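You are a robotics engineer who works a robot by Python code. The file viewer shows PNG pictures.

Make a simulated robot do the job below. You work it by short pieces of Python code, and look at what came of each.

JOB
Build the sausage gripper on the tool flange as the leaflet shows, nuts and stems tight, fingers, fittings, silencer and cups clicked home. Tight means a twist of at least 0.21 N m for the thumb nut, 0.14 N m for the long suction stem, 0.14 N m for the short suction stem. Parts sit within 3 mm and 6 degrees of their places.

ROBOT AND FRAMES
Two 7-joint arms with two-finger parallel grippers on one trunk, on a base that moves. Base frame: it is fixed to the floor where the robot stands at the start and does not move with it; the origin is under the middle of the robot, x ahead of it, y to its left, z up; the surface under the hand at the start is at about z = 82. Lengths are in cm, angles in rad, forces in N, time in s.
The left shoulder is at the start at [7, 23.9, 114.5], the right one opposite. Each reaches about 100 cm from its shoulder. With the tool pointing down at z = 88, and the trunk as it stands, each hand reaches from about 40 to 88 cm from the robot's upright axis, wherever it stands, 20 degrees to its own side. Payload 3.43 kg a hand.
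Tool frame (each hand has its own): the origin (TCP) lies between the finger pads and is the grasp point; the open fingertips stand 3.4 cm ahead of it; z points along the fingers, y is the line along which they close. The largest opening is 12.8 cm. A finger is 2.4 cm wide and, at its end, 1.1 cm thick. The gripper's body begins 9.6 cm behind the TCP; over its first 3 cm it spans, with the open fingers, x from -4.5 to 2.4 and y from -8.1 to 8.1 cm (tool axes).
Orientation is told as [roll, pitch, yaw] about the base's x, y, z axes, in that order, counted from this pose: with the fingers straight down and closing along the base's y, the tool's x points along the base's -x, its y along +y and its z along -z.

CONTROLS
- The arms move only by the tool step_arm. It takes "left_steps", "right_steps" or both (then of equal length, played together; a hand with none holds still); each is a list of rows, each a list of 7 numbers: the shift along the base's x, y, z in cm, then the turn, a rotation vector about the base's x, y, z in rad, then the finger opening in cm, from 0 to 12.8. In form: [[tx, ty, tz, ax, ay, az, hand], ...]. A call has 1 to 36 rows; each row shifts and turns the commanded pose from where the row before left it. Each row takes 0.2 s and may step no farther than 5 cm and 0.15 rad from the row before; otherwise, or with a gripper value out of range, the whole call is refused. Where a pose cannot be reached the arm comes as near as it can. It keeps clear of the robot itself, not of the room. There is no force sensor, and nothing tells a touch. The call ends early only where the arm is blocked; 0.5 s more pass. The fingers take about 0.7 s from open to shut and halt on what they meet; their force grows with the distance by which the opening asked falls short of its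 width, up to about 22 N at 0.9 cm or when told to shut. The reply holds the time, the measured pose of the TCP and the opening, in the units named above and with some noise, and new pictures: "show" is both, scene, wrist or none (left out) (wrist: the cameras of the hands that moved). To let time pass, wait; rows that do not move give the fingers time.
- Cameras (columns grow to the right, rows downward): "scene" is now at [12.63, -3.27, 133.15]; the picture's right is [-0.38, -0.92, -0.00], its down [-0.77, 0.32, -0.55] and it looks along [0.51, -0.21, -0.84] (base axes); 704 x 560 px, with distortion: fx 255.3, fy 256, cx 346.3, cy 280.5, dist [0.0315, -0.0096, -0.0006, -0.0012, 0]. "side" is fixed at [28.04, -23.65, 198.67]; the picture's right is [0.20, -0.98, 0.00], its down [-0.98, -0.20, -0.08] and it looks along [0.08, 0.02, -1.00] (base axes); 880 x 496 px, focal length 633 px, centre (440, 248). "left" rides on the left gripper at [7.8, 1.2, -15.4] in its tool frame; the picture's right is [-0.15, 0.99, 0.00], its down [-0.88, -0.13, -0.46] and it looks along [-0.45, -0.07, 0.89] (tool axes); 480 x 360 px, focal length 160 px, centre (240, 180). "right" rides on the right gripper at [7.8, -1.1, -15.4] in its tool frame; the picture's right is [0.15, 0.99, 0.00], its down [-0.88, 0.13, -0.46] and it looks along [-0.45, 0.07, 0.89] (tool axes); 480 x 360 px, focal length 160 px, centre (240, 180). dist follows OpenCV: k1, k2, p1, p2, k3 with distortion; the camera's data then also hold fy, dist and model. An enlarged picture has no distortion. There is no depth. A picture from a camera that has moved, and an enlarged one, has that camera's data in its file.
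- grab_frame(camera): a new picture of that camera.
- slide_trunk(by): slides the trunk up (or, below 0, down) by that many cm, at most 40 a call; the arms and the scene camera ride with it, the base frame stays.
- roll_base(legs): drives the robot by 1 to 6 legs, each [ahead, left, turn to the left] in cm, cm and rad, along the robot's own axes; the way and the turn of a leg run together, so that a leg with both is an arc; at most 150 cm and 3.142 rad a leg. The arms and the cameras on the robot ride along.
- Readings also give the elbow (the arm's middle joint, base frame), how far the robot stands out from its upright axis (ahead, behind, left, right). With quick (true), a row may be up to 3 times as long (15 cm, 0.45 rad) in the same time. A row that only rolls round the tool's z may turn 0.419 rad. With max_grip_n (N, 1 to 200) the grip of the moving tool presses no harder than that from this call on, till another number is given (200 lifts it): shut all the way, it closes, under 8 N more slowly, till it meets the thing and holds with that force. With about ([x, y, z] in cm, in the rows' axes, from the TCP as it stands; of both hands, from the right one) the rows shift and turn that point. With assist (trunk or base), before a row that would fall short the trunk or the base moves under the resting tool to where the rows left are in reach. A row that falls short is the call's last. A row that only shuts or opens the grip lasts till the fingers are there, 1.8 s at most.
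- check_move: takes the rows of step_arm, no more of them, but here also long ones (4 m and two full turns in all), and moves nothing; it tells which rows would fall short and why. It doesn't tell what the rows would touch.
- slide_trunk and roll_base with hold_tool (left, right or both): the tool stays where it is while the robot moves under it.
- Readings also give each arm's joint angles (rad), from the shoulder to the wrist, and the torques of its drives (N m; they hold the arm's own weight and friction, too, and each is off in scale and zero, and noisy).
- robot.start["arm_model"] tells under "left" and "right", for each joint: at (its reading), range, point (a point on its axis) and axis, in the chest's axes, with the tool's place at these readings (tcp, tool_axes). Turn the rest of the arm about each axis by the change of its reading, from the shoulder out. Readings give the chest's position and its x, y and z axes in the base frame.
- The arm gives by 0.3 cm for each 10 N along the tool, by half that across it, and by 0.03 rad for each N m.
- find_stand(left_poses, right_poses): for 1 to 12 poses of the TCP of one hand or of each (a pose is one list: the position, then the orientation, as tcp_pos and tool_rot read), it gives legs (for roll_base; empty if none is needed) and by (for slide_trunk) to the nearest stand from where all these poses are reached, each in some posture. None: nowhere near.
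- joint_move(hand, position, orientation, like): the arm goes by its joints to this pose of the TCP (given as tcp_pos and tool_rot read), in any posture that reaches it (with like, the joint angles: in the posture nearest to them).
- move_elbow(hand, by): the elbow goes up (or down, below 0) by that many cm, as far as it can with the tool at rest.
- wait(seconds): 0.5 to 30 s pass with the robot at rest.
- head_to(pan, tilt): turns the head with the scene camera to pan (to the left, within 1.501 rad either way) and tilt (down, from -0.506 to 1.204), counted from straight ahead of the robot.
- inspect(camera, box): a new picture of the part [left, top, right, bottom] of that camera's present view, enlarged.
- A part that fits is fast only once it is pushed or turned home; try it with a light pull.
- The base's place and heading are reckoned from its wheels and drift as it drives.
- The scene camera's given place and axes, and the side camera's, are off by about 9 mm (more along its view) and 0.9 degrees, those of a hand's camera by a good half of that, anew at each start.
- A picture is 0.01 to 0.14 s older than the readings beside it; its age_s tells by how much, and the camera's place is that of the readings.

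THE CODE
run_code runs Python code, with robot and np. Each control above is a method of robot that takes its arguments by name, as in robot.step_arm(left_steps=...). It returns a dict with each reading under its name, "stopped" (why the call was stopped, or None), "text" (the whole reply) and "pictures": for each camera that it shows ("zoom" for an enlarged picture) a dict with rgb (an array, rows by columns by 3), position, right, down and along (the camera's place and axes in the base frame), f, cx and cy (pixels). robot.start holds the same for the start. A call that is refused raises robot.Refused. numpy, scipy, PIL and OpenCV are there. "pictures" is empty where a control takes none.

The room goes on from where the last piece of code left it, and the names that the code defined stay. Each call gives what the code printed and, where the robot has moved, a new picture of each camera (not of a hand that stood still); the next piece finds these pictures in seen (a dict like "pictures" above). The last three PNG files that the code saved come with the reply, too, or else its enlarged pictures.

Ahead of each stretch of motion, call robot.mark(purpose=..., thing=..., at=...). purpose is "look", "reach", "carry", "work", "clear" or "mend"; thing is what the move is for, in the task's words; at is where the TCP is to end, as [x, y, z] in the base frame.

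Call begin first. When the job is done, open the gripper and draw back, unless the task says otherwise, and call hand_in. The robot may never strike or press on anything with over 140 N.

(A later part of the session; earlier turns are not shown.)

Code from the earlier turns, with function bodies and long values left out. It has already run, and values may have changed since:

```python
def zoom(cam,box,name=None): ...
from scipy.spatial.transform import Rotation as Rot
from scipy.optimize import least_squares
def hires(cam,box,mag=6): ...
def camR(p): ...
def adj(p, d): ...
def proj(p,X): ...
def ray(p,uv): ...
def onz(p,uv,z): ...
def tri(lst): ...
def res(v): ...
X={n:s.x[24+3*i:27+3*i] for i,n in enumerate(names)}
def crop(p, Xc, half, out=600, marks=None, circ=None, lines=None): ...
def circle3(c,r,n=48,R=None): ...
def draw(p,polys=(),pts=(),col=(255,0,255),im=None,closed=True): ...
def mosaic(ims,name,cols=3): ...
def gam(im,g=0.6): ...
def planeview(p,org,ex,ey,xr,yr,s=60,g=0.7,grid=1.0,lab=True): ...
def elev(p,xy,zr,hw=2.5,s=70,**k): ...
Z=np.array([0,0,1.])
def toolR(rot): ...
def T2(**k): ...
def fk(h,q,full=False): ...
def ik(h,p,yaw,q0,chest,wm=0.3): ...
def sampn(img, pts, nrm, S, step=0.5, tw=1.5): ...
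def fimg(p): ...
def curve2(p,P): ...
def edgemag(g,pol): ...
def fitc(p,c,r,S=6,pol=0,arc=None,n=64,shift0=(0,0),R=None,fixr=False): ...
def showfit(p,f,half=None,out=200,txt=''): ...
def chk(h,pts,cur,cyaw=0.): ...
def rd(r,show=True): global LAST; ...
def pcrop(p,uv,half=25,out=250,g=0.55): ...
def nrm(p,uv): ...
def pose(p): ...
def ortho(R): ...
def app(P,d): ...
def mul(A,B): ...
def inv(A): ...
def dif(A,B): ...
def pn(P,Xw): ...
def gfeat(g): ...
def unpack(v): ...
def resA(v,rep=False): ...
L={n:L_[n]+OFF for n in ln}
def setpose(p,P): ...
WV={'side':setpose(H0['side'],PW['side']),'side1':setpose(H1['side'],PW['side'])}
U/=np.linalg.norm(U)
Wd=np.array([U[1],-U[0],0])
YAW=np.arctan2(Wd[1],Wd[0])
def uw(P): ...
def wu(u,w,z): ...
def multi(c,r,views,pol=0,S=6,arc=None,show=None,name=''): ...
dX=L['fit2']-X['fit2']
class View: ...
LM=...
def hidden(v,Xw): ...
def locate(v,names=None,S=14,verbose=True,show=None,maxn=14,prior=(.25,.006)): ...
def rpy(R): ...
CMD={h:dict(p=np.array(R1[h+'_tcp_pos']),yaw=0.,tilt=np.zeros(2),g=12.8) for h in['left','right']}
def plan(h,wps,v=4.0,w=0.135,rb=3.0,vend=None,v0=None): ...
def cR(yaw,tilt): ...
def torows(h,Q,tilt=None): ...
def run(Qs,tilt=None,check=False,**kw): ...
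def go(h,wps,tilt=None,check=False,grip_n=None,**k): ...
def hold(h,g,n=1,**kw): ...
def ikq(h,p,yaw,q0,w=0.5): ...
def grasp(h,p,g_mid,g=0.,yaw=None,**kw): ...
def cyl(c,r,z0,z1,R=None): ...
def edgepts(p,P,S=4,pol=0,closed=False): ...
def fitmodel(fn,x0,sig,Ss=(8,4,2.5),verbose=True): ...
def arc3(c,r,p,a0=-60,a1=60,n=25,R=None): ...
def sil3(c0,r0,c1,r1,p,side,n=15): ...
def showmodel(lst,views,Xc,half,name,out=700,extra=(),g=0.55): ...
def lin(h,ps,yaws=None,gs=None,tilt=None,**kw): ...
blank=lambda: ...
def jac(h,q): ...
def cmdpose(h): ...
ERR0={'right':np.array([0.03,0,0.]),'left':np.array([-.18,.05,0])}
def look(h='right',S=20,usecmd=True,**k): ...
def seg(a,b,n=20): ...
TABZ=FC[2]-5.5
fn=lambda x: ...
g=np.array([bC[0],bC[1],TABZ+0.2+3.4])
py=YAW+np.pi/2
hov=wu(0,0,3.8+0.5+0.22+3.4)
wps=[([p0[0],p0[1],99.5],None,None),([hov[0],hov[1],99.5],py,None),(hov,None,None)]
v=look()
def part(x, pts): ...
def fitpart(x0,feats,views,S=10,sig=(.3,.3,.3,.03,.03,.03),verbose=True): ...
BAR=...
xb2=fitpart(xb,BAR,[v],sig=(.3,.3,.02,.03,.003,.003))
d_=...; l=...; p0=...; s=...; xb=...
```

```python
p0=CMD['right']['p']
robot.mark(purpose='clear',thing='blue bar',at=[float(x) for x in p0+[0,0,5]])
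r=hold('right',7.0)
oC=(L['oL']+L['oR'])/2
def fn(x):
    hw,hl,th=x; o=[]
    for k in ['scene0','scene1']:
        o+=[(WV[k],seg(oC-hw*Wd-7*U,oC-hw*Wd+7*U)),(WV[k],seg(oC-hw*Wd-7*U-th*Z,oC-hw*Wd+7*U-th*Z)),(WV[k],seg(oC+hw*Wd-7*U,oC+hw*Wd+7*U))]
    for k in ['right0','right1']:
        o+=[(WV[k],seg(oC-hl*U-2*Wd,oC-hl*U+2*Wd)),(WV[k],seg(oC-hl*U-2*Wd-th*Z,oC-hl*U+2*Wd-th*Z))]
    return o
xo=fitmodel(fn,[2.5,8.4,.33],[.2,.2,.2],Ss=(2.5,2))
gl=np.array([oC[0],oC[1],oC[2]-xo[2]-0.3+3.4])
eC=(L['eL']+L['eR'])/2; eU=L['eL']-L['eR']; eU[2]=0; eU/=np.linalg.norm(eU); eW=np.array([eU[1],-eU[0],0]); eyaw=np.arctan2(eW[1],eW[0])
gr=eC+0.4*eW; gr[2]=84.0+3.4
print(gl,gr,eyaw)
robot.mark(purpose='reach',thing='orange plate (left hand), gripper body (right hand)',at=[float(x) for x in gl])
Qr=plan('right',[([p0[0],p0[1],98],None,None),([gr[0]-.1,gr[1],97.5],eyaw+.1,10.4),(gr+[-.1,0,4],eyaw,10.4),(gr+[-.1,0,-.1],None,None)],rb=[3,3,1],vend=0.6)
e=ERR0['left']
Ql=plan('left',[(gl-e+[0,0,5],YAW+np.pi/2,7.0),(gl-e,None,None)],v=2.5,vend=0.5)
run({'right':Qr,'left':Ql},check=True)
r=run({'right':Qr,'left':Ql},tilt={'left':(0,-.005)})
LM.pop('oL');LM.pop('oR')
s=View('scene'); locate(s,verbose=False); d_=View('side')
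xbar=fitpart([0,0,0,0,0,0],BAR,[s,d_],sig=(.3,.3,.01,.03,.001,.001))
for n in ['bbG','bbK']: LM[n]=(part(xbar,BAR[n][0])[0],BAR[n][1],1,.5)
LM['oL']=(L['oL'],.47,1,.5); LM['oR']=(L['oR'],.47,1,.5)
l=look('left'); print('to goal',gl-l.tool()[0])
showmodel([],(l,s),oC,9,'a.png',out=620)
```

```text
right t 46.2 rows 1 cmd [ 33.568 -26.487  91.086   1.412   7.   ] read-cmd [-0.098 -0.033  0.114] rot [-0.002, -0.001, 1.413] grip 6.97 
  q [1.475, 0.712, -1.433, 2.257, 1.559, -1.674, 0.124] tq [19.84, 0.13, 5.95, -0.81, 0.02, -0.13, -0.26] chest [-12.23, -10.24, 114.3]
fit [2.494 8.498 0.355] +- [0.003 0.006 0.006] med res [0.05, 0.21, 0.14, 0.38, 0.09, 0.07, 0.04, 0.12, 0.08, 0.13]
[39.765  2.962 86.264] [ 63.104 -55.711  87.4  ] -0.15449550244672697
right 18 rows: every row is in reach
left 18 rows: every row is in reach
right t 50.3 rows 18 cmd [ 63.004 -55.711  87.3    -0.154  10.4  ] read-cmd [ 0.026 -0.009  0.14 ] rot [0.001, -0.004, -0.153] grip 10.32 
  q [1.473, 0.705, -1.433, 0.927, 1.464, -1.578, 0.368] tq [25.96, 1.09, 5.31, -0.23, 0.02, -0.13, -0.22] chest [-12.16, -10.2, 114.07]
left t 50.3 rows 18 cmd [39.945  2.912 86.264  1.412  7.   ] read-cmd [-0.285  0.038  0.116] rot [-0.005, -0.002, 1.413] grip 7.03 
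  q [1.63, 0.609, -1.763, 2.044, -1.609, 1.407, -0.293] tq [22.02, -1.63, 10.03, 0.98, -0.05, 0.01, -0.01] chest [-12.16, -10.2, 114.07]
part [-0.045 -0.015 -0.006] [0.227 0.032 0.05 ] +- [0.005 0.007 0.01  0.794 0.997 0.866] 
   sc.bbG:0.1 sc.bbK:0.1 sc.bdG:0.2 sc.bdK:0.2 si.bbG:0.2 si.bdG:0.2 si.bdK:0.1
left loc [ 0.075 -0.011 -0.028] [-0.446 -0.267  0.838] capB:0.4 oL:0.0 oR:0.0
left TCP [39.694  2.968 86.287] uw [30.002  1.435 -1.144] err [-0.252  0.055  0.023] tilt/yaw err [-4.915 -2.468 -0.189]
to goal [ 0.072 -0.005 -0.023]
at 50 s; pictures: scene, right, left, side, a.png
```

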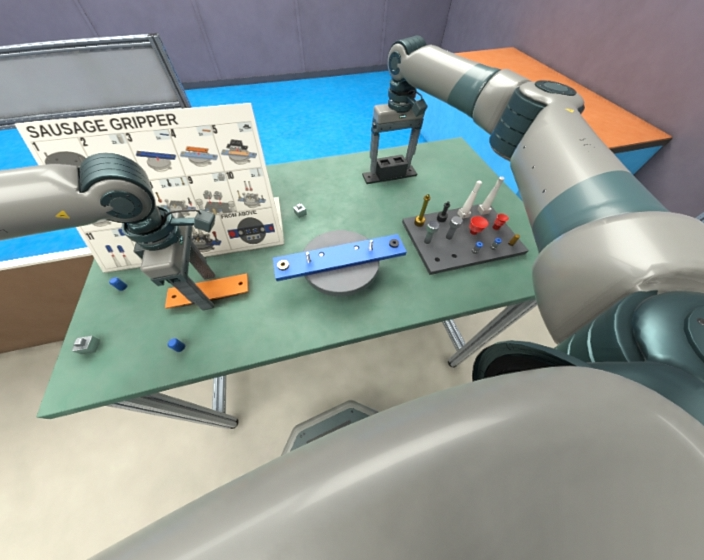

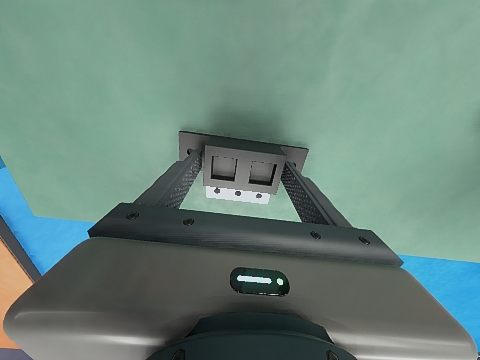

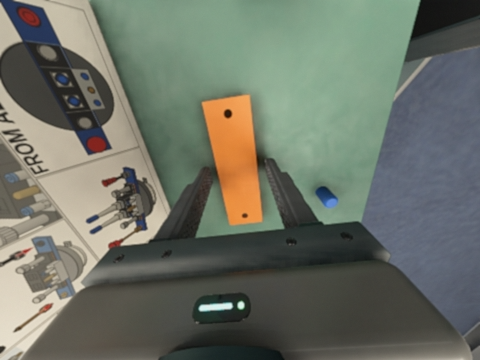

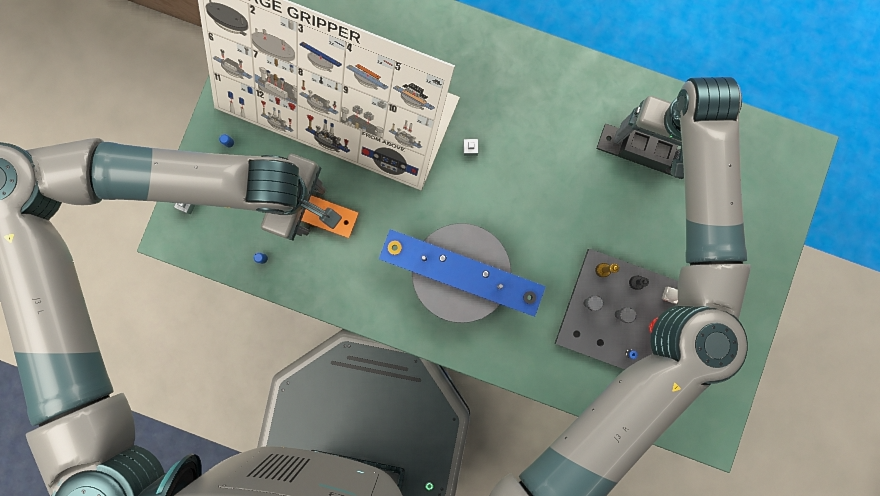

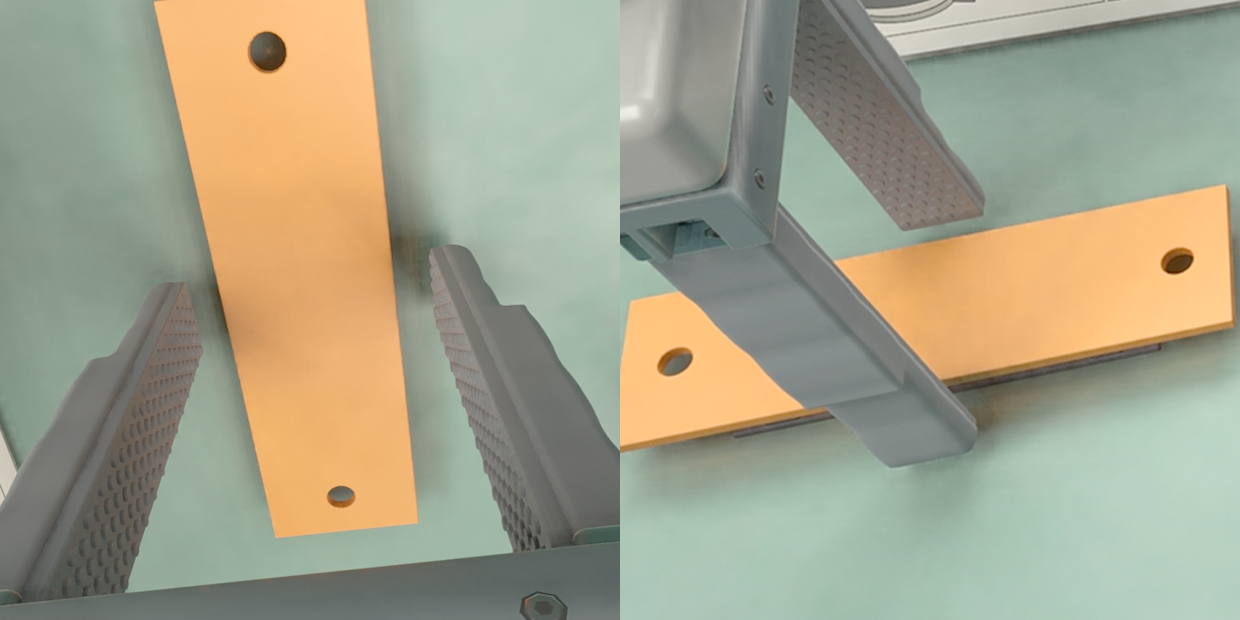

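```python
r=hold('left',0.)
ERR0['left']=np.array([-.22,.05,0.02])
LM.pop('oL');LM.pop('oR')
hov=wu(0,0,3.79+0.45-0.23+3.4)-ERR0['left']
robot.mark(purpose='carry',thing='orange plate',at=[float(x) for x in wu(0,0,1.2+0.1+3.4)])
p0=CMD['left']['p']
wps=[([p0[0],p0[1],97],None,None),([hov[0],hov[1],97],None,None),(hov,None,None)]
go('left',wps,rb=[5,1.5],v0=0.8,vend=0.5,check=True)
r=go('left',wps,rb=[5,1.5],v0=0.8,vend=0.5,tilt=(0.002,-0.004))
l=look('left'); s=View('scene'); locate(s); d_=View('side')
ORG=dict(oL=((7,0,.4),.47,1),oR=((-7,0,.4),.47,1))
xo=fitpart([0,0,4.25,0,0,0],ORG,[s,l],S=14,sig=(.3,.3,.3,.03,.003,.03))
showmodel([],(l,s),wu(0,0,4),10,'a.png',out=620,extra=[circle3(L['stR'],.3),circle3(L['stL'],.3)])
```

```text
left t 51.3 rows 1 cmd [39.945  2.912 86.264  1.412  0.   ] read-cmd [-0.255  0.028  0.136] rot [-0.004, -0.002, 1.413] grip 4.91 
  q [1.63, 0.607, -1.763, 2.042, -1.607, 1.408, -0.295] tq [21.73, -1.85, 10.11, 0.56, -0.06, 0.08, -0.01] chest [-12.16, -10.2, 114.07]
left 14 rows: every row is in reach
left t 54.6 rows 14 cmd [ 33.762 -26.482  94.821   1.412   0.   ] read-cmd [-0.262  0.002  0.189] rot [-0.004, -0.004, 1.413] grip 4.91 
  q [1.759, -0.073, -1.642, 1.705, -1.403, 1.464, 0.033] tq [21.71, 0.68, 10.22, -1.08, -0.1, -0.06, 0.07] chest [-12.13, -10.47, 114.19]
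left loc [ 0.003  0.02  -0.056] [-0.629  0.456 -0.203] stR:0.0 rim:0.0
left TCP [ 33.531 -26.427  94.904] uw [ 0.003 -0.012  7.474] err [-0.231  0.055  0.084] tilt/yaw err [-3.783 -4.665  1.068]
scene loc [-0.021  0.023  0.006] [ 0.269 -0.114 -0.34 ] eL:0.1 eR:0.2 capA:0.1 capB:0.6 fit1:0.2 fit2:0.2 cupB:0.3 cupS:0.3 stemK:0.2 nut1:0.6 nut2:1.0 rh1:0.5 rh2:0.6 bbG:0.1 bbK:0.2
part [0.006 0.003 4.342] [ 0.538  0.    -2.176] +- [0.006 0.007 0.016 0.944 3.    2.136] 
   sc.oL:1.1 sc.oR:0.0 le.oL:0.3 le.oR:0.0
at 55 s; pictures: scene, left, side, a.png
```

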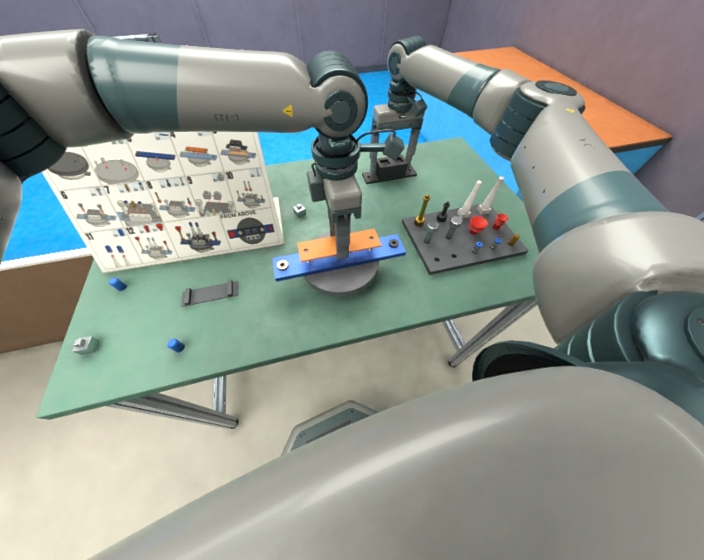

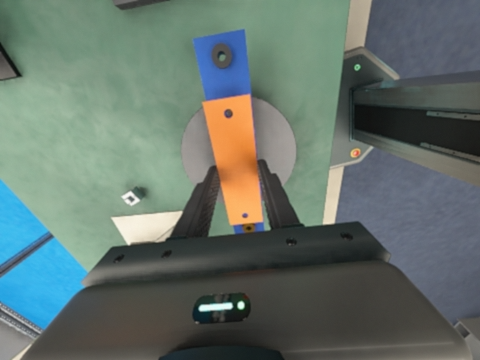

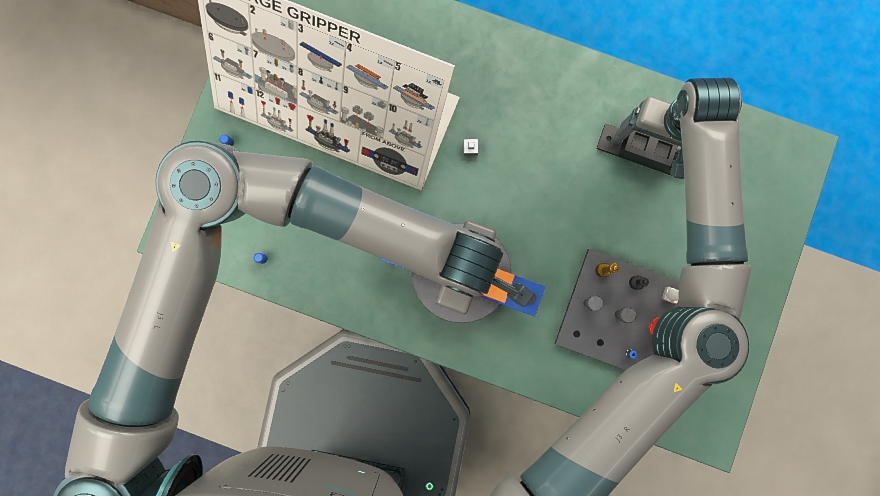

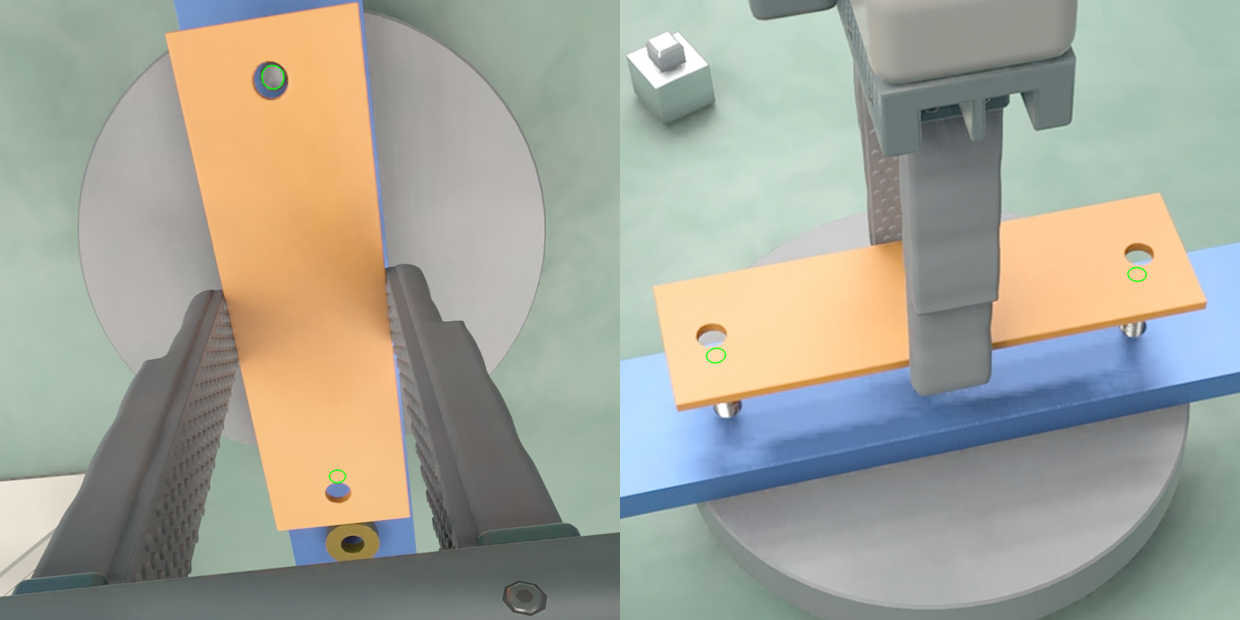

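```python
p0=CMD['left']['p']
r=lin('left',[p0-[0,0,z] for z in (.3,.6,1.0,1.6,2.3,2.8)])
l=look('left'); s=View('scene'); locate(s,verbose=False)
x0=[0,0,1.55,0,0,0]
showmodel([],(l,s),wu(0,0,2),10,'a.png',out=620,extra=[part(x0,[(8.5,2.5,.4),(-8.5,2.5,.4),(-8.5,-2.5,.4),(8.5,-2.5,.4)])])
```

```text
left t 56.1 rows 6 cmd [ 33.762 -26.482  92.021   1.412   0.   ] read-cmd [-0.352  0.002  0.279] rot [-0.004, -0.004, 1.413] grip 4.91 
  q [1.723, -0.077, -1.677, 1.709, -1.443, 1.436, 0.04] tq [22.14, 0.41, 10.03, -0.25, -0.24, -0.03, 0.05] chest [-12.13, -10.47, 114.19]
left loc [-0.086  0.06  -0.169] [0.232 2.54  1.357] stL:0.1 stR:0.1 rim:0.2
left TCP [ 33.572 -26.471  92.216] uw [-0.034  0.036  4.785] err [-0.19   0.011  0.195] tilt/yaw err [-1.117 -4.182  0.638]
at 56 s; pictures: scene, left, side, a.png
```

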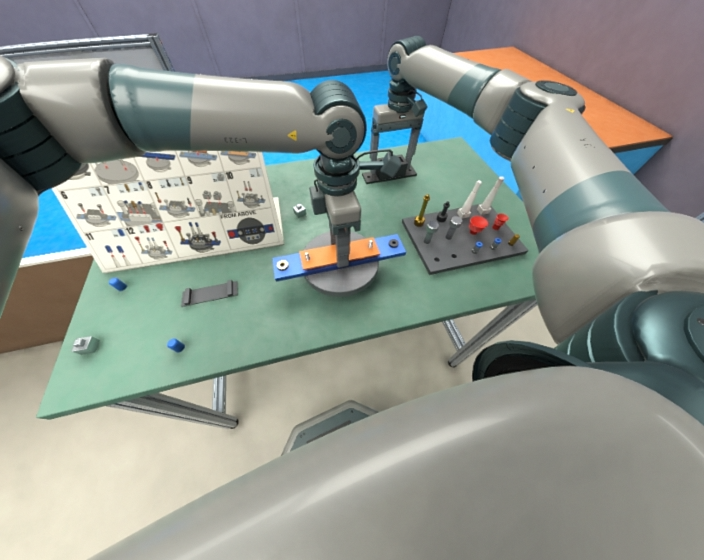

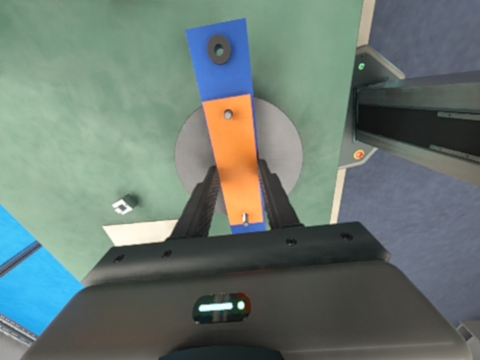

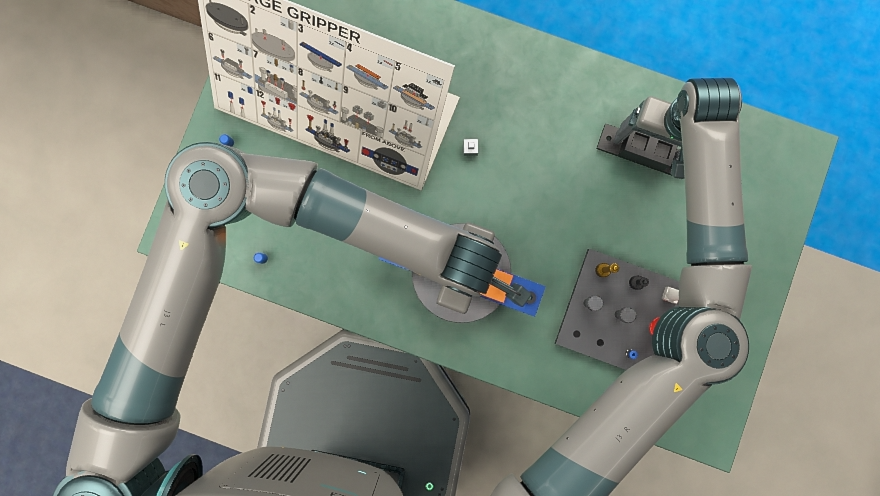

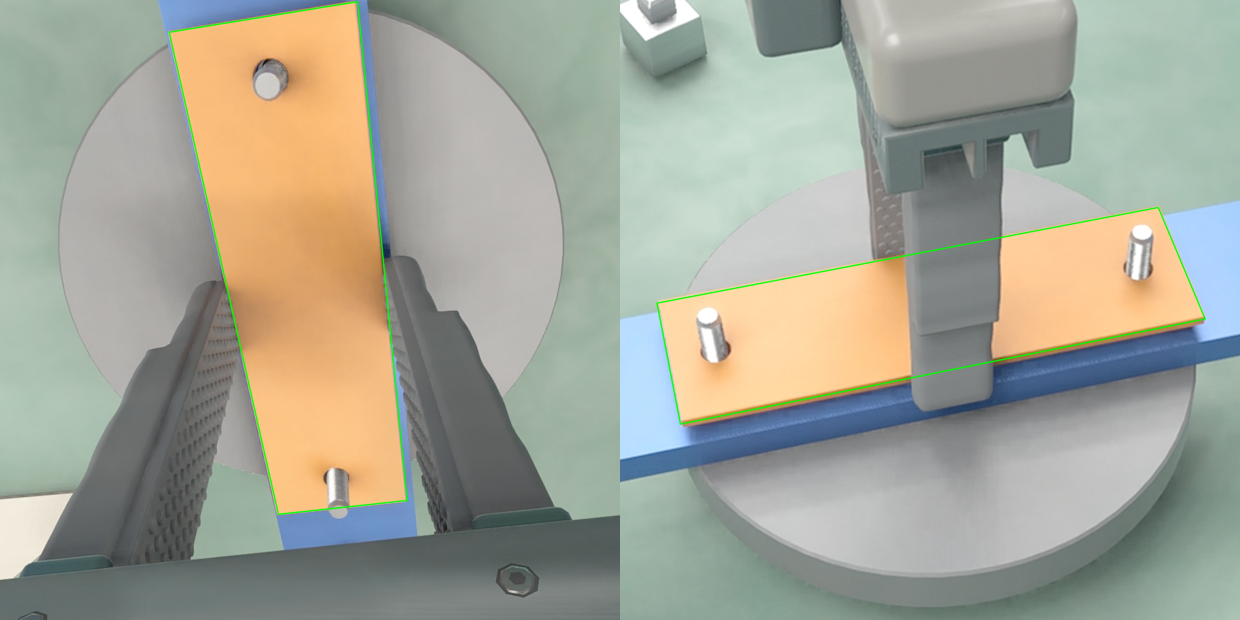

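```python
p0=CMD['left']['p']-[0,0,.15]
r=lin('left',[p0,p0],gs=[0,6.6])
park=np.array([41,9,111.])
robot.mark(purpose='clear',thing='orange plate',at=[float(x) for x in park])
r=go('left',[([p0[0],p0[1],100],None,None),(park,YAW,4.4)],rb=4,vend=1.0)
for n in ['m1','m2','m3']: LM[n]=(L[n],.45,1,.6)
v=look(); print('to goal',gr-v.tool()[0])
s=View('scene'); locate(s,verbose=False); l=look('left'); d_=View('side')
def edges_fit(x0,segs,views,sig,Ss=(6,3,2)):
    for vv in views: vv.need(np.concatenate([part(x0,seg(np.array(a,float),np.array(b,float))) for a,b in segs[vv.cam]]),3)
    ps={vv.cam:vv.p for vv in views}
    fn=lambda x:[(ps[c],part(x,seg(np.array(a,float),np.array(b,float)))) for c in ps for a,b in segs[c]]
    return fitmodel(fn,x0,sig,Ss),fn
sg=[((-8,2.5,.4),(8,2.5,.4)),((-8,-2.5,.4),(8,-2.5,.4)),((8.5,-2,.4),(8.5,2,.4)),((-8.5,-2,.4),(-8.5,2,.4))]
xo,fn=edges_fit([0,0,1.2,0,0,0],{'scene':sg,'side':sg,'left':sg},[s,d_,l],[.2,.2,.2,.02,.002,.02])
pp=showmodel(fn(xo),(s,l),wu(0,0,2),10,None,out=600)+showmodel([],(v,),eC+[0,0,2],8,None,out=600)
mosaic(pp,'a.png')
```

```text
left t 56.8 rows 2 cmd [ 33.762 -26.482  91.871   1.412   6.6  ] read-cmd [-0.262  0.132  0.149] rot [-0.002, -0.003, 1.412] grip 6.61 
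  q [1.719, -0.077, -1.681, 1.707, -1.447, 1.435, 0.038] tq [21.84, 0.6, 9.77, -0.46, -0.13, -0.03, -0.02] chest [-12.13, -10.47, 114.19]
left t 60.6 rows 16 cmd [ 41.      9.    111.     -0.158   4.4  ] read-cmd [-0.15  0.15  0.28] rot [0.004, -0.005, -0.16] grip 4.4 
  q [1.936, 0.709, -1.489, 1.895, -1.21, 1.778, -2.065] tq [20.27, -3.76, 9.07, -2.02, -0.04, 0.09, 0.0] chest [-12.28, -10.28, 114.48]
right loc [ 0.04  -0.075 -0.085] [0.737 0.62  1.215] m1:0.0 m2:0.0 m3:0.1
right TCP [ 62.918 -55.658  87.336] uw [-24.224  33.62   -0.095] err [-0.086  0.054  0.036] tilt/yaw err [ 0.994 -3.12   0.69 ]
to goal [ 0.186 -0.054  0.064]
left loc [ 0.169  0.125 -0.074] [ 4.459  0.152 -1.382] capA:1.2 capB:0.4 stemK:0.4 nut1:1.4 rh1:0.2 rh2:0.1 bbG:0.1 bbK:0.2
left TCP [ 40.838   9.212 111.106] uw [36.349  1.58  23.676] err [-0.162  0.212  0.106] tilt/yaw err [ 4.138 -0.518 -0.223]
fit [-0.046  0.064  1.17  -0.     0.002 -0.001] +- [0.003 0.003 0.005 0.001 0.002 0.001] med res [0.11, 0.18, 0.12, 0.26, 0.05, 0.16, 0.29, 0.28, 0.1, 0.43, 0.04, 0.19]
at 61 s; pictures: scene, left, side, a.png
```

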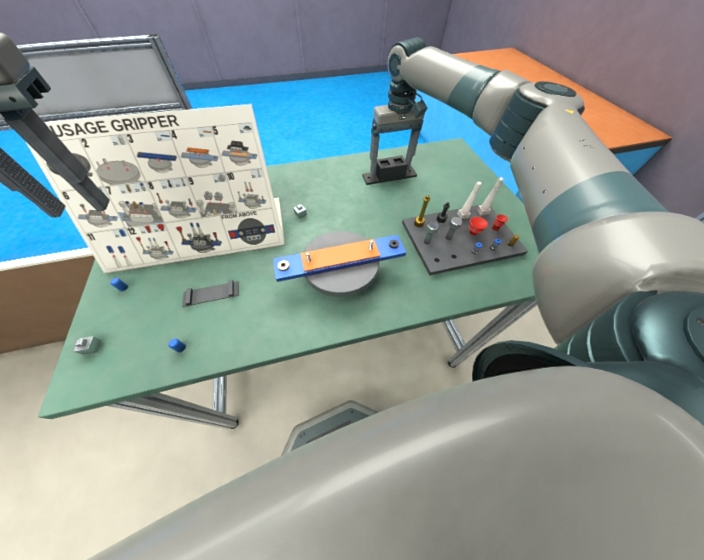

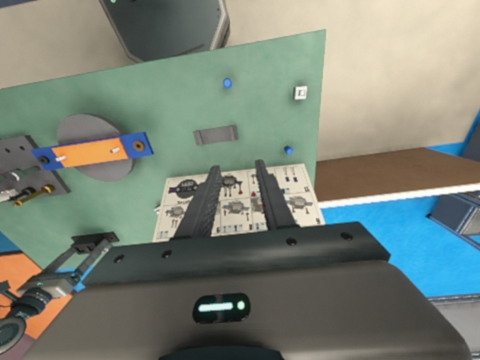

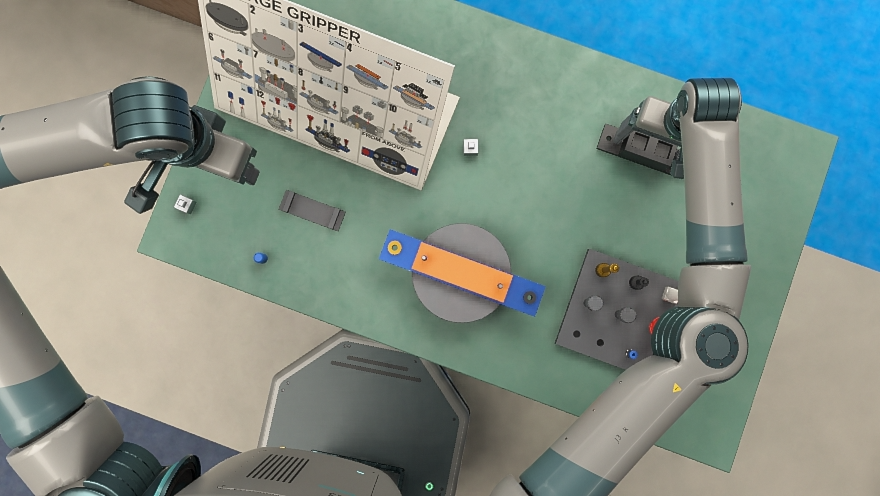

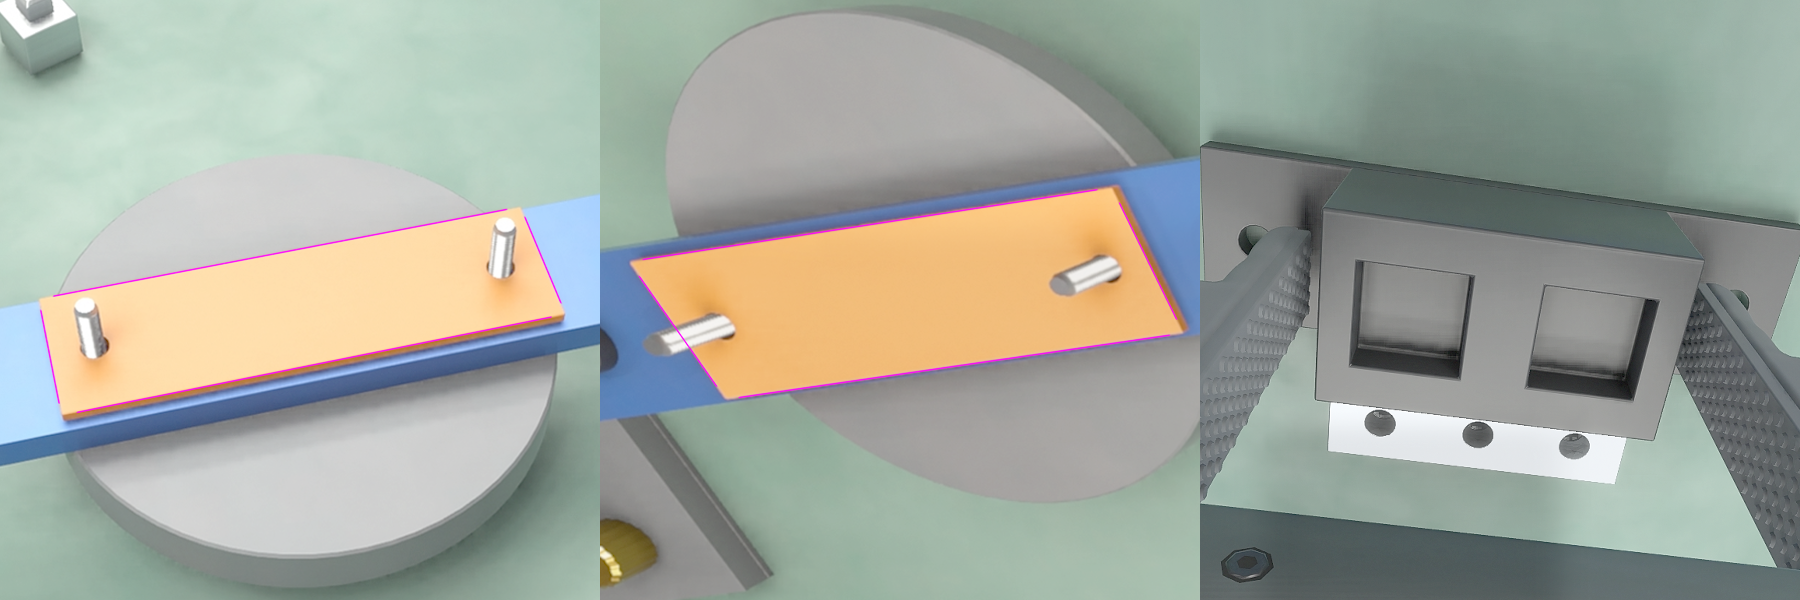

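```python
v.around(eC+[0,0,4],6); vp=v.p
def B(u,w,z): return eC+u*eU+w*eW+(z-0.8)*Z
def rect(c,a,b,ha,hb,which='abAB',f=.8):
    o=[]
    if 'a' in which: o.append(seg(c-ha*a-hb*f*b,c-ha*a+hb*f*b))
    if 'A' in which: o.append(seg(c+ha*a-hb*f*b,c+ha*a+hb*f*b))
    if 'b' in which: o.append(seg(c-hb*b-ha*f*a,c-hb*b+ha*f*a))
    if 'B' in which: o.append(seg(c+hb*b-ha*f*a,c+hb*b+ha*f*a))
    return o
def fn(x):
    top,hu,hw,pu,ph,dep=x; o=[]
    for p in [vp,WV['side'],WV['scene0'],WV['left0']]:
        o+=[(p,P) for P in rect(B(0,0,top),eU,eW,hu,hw)]
        for sgn in(1,-1): o+=[(p,P) for P in rect(B(sgn*pu,0,top),eU,eW,ph,ph)]
    for sgn in (1,-1):
        o+=[(vp,P) for P in rect(B(sgn*pu,0,top-dep),eU,eW,ph,ph,'B',.5)]
        o+=[(WV['left0'],P) for P in rect(B(sgn*pu,0,top-dep),eU,eW,ph,ph,'a',.5)]
    return o
xk=fitmodel(fn,[5.0,4.35,2.45,2.18,1.37,.9],[.2]*5+[.3],Ss=(5,3,2))
pp=[]
for p in [vp,WV['left0']]:
    q=crop(p,B(0,0,5),5,800); q['rgb']=gam(q['rgb'],.45); pp.append(draw(q,[P for p2,P in fn(xk) if p2 is p],closed=False))
mosaic(pp,'a.png')
JAW={}
pp=[]
for n,c0,y0,ks in [('A',X['jawA']+dX,0.2,['side','scene0','scene1','left0','left1']),('B',X['jawB']+dX,-0.25,['side','scene0','scene1','left1'])]:
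    def fn(x):
        a=np.array([np.cos(x[3]),np.sin(x[3]),0]); b=np.array([-a[1],a[0],0])
        return [(WV[k],P) for k in ks for P in rect(x[:3],a,b,x[4],x[4])]
    x=fitmodel(fn,[c0[0],c0[1],TABZ+2.1,y0,1.3],[.3,.3,.3,.2,.1],Ss=(10,6,3,2)); JAW[n]=x; print(n,uw(x[:3]),x[2]-TABZ)
    for k in ks:
        q=crop(WV[k],x[:3],2.8,360); q['rgb']=gam(q['rgb'],1.2); pp.append(draw(q,[P for p2,P in fn(x) if p2 is WV[k]],closed=False))
mosaic(pp,'b.png',5)
```

```text
fit [4.985 4.373 2.467 2.193 1.384 1.061] +- [0.002 0.004 0.002 0.001 0.001 0.006] med res [1.1, 0.8, 0.06, 0.17, 0.48, 0.26, 0.63, 1.09, 0.36, 0.1, 0.44, 1.68, 0.98, 0.82, 1.12, 0.39, 0.18, 0.33, 0.56, 0.58, 0.05, 0.15, 0.48, 0.47, 0.44, 0.03, 0.14, 0.33, 0.56, 0.71, 0.28, 0.07, 0.44, 0.8, 0.19, 0.17, 0.36, 0.32, 0.35, 0.06, 0.88, 0.55, 0.24, 0.64, 0.63, 0.74, 0.38, 0.65, 0.33, 2.0, 0.11, 0.13]
fit [ 56.969 -23.746  84.099   0.212   1.275] +- [0.004 0.003 0.006 0.003 0.002] med res [0.1, 0.26, 0.08, 0.08, 0.15, 0.07, 0.13, 0.14, 0.11, 0.69, 0.09, 0.25, 0.28, 0.23, 0.07, 0.47, 0.05, 0.14, 0.2, 0.04]
A [ 6.349 22.71  -3.332] 2.1677800880704865
fit [36.243 26.006 84.078 -0.233  1.28 ] +- [0.002 0.005 0.005 0.002 0.002] med res [0.36, 0.32, 0.21, 1.08, 0.32, 0.13, 0.13, 0.48, 0.44, 0.04, 0.11, 0.43, 0.09, 0.08, 0.48, 0.62]
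B [52.208 -5.607 -3.352] 2.1476105337755627
at 61 s; pictures: a.png, b.png
```

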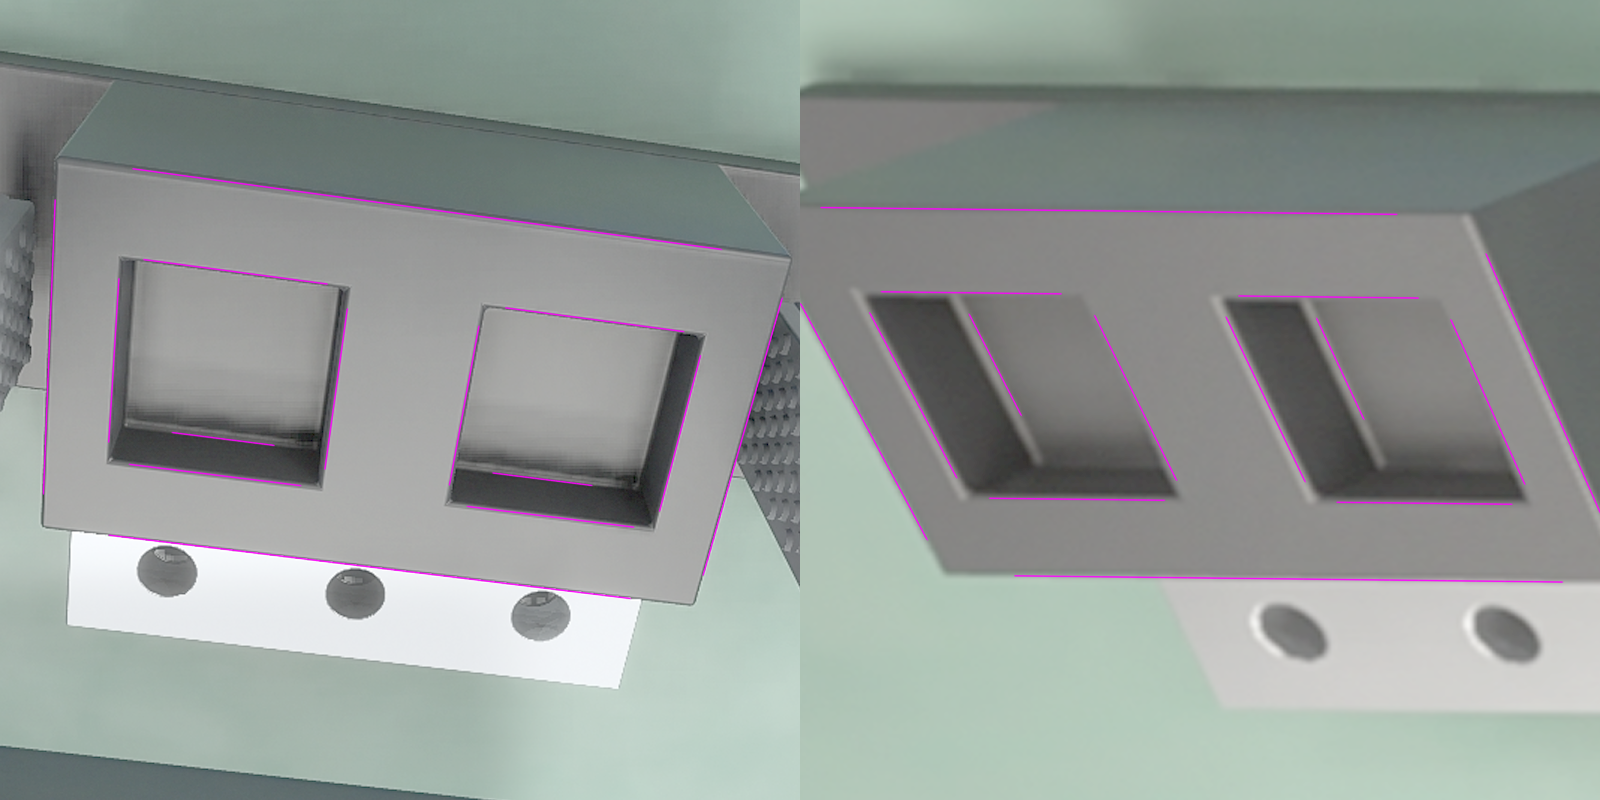

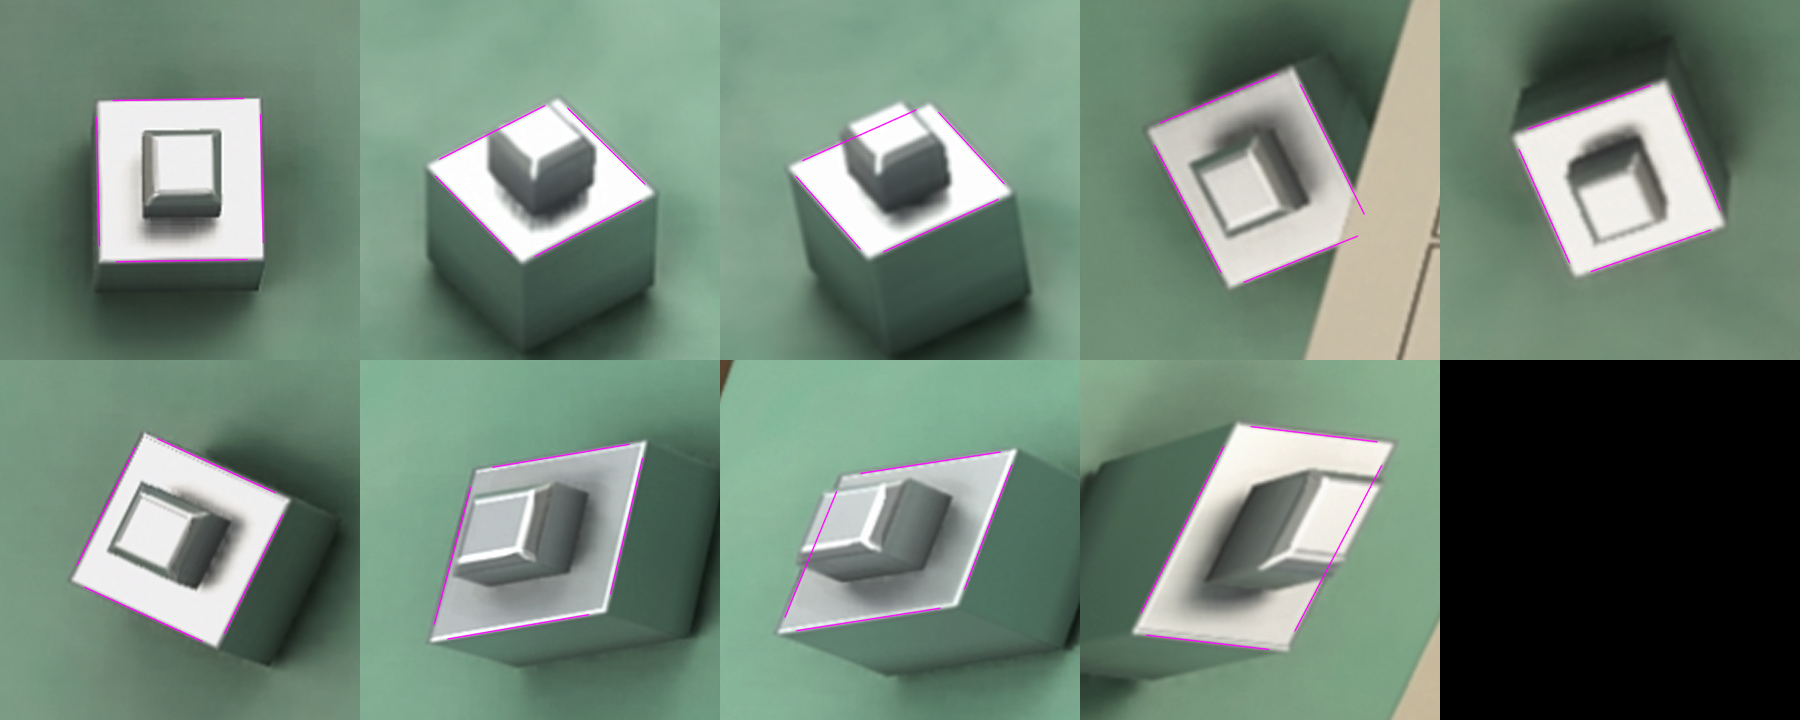

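```python
T=v.tool(); b_t=(B(0,0,0)-T[0])@T[1]; print(b_t)
robot.mark(purpose='reach',thing='gripper body',at=[float(x) for x in CMD['right']['p']])
r=hold('right',0.)
for n in ['m1','m2','m3','eL','eR','pinL','pinR']: LM.pop(n,None)
py=YAW+np.pi; b_t[1]=0
hov=wu(0,0,3.79+.45)-toolR([0,0,py])@b_t-[0,0,.05]
robot.mark(purpose='carry',thing='gripper body',at=[float(x) for x in hov-[0,0,2.6]])
p0=CMD['right']['p']
wps=[([p0[0],p0[1],101],None,None),([hov[0],hov[1],100.5],py,None),(hov,None,None)]
go('right',wps,rb=[5,1.5],v0=0.8,vend=0.5,check=True)
r=go('right',wps,rb=[5,1.5],v0=0.8,vend=0.5)
v=look(); s=View('scene'); locate(s); l=look('left'); d_=View('side')
BODY=dict(eL=((7,0,.8),.48,1),eR=((-7,0,.8),.48,1),mL=((2.9,-4.4,2.6),.45,1),mM=((0,-4.4,2.6),.45,1),mR=((-2.9,-4.4,2.6),.45,1))
xy=fitpart([0,0,4.25,0,0,0],BODY,[s,l,d_,v],S=12)
showmodel([],(v,s,l),wu(0,0,6),10,'a.png',out=620)
```

```text
[ 0.225 -0.03   5.418]
right t 61.6 rows 1 cmd [ 63.004 -55.711  87.3    -0.154   0.   ] read-cmd [ 0.016 -0.049  0.05 ] rot [0.0, -0.004, -0.153] grip 8.78 
  q [1.47, 0.705, -1.433, 0.923, 1.464, -1.573, 0.365] tq [25.85, 1.17, 5.83, -0.37, 0.46, -0.03, -0.39] chest [-12.3, -10.27, 114.48]
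right 30 rows: every row is in reach
right t 68.1 rows 30 cmd [ 33.319 -26.396  97.038   2.983   0.   ] read-cmd [-0.149 -0.114  0.112] rot [0.002, 0.004, 2.984] grip 8.78 
  q [1.6, 0.705, -1.382, 2.251, 1.712, -1.719, -1.428] tq [22.1, -0.66, 7.77, -2.35, 0.04, -0.12, -0.22] chest [-12.3, -10.14, 113.99]
right loc [ 0.028  0.256 -0.074] [ 1.318  0.798 -0.812] capB:0.4 fit1:0.3 fit2:0.3 cupB:0.4 stemK:1.0 rim:0.1 rh1:0.7 rh2:0.8 bbG:0.1 bbK:0.2
right TCP [ 33.175 -26.435  97.21 ] uw [-0.061 -0.362  9.779] err [-0.145 -0.039  0.172] tilt/yaw err [2.164 5.354 1.962]
scene loc [-0.005 -0.022  0.002] [-0.437 -0.136 -0.318] capA:0.3 capB:0.2 fit1:0.2 fit2:0.2 cupB:0.2 cupS:0.3 stemK:0.3 nut1:0.5 nut2:0.9 rh1:0.4 rh2:0.5 bbG:0.1 bbK:0.1
left loc [ 0.254  0.09  -0.103] [1.101 0.959 0.315] capA:0.3 capB:0.9 rh1:0.1 rh2:0.0 bbG:0.1
left TCP [ 40.875   9.304 111.143] uw [36.446  1.601 23.712] err [-0.125  0.304  0.143] tilt/yaw err [ 3.143 -2.053  0.633]
part [-0.053 -0.081  4.401] [ 2.204 -9.016 -0.579] +- [0.005 0.007 0.012 0.968 3.622 1.605] 
   sc.eL:0.2 sc.eR:0.3 sc.mL:0.7 sc.mM:0.7 sc.mR:0.7 le.mL:1.0 le.mM:1.0 le.mR:1.0 si.mL:0.3 si.mR:0.1 ri.eL:0.3 ri.eR:1.0 ri.mL:0.3 ri.mM:0.2 ri.mR:0.1
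at 68 s; pictures: scene, right, side, a.png
```

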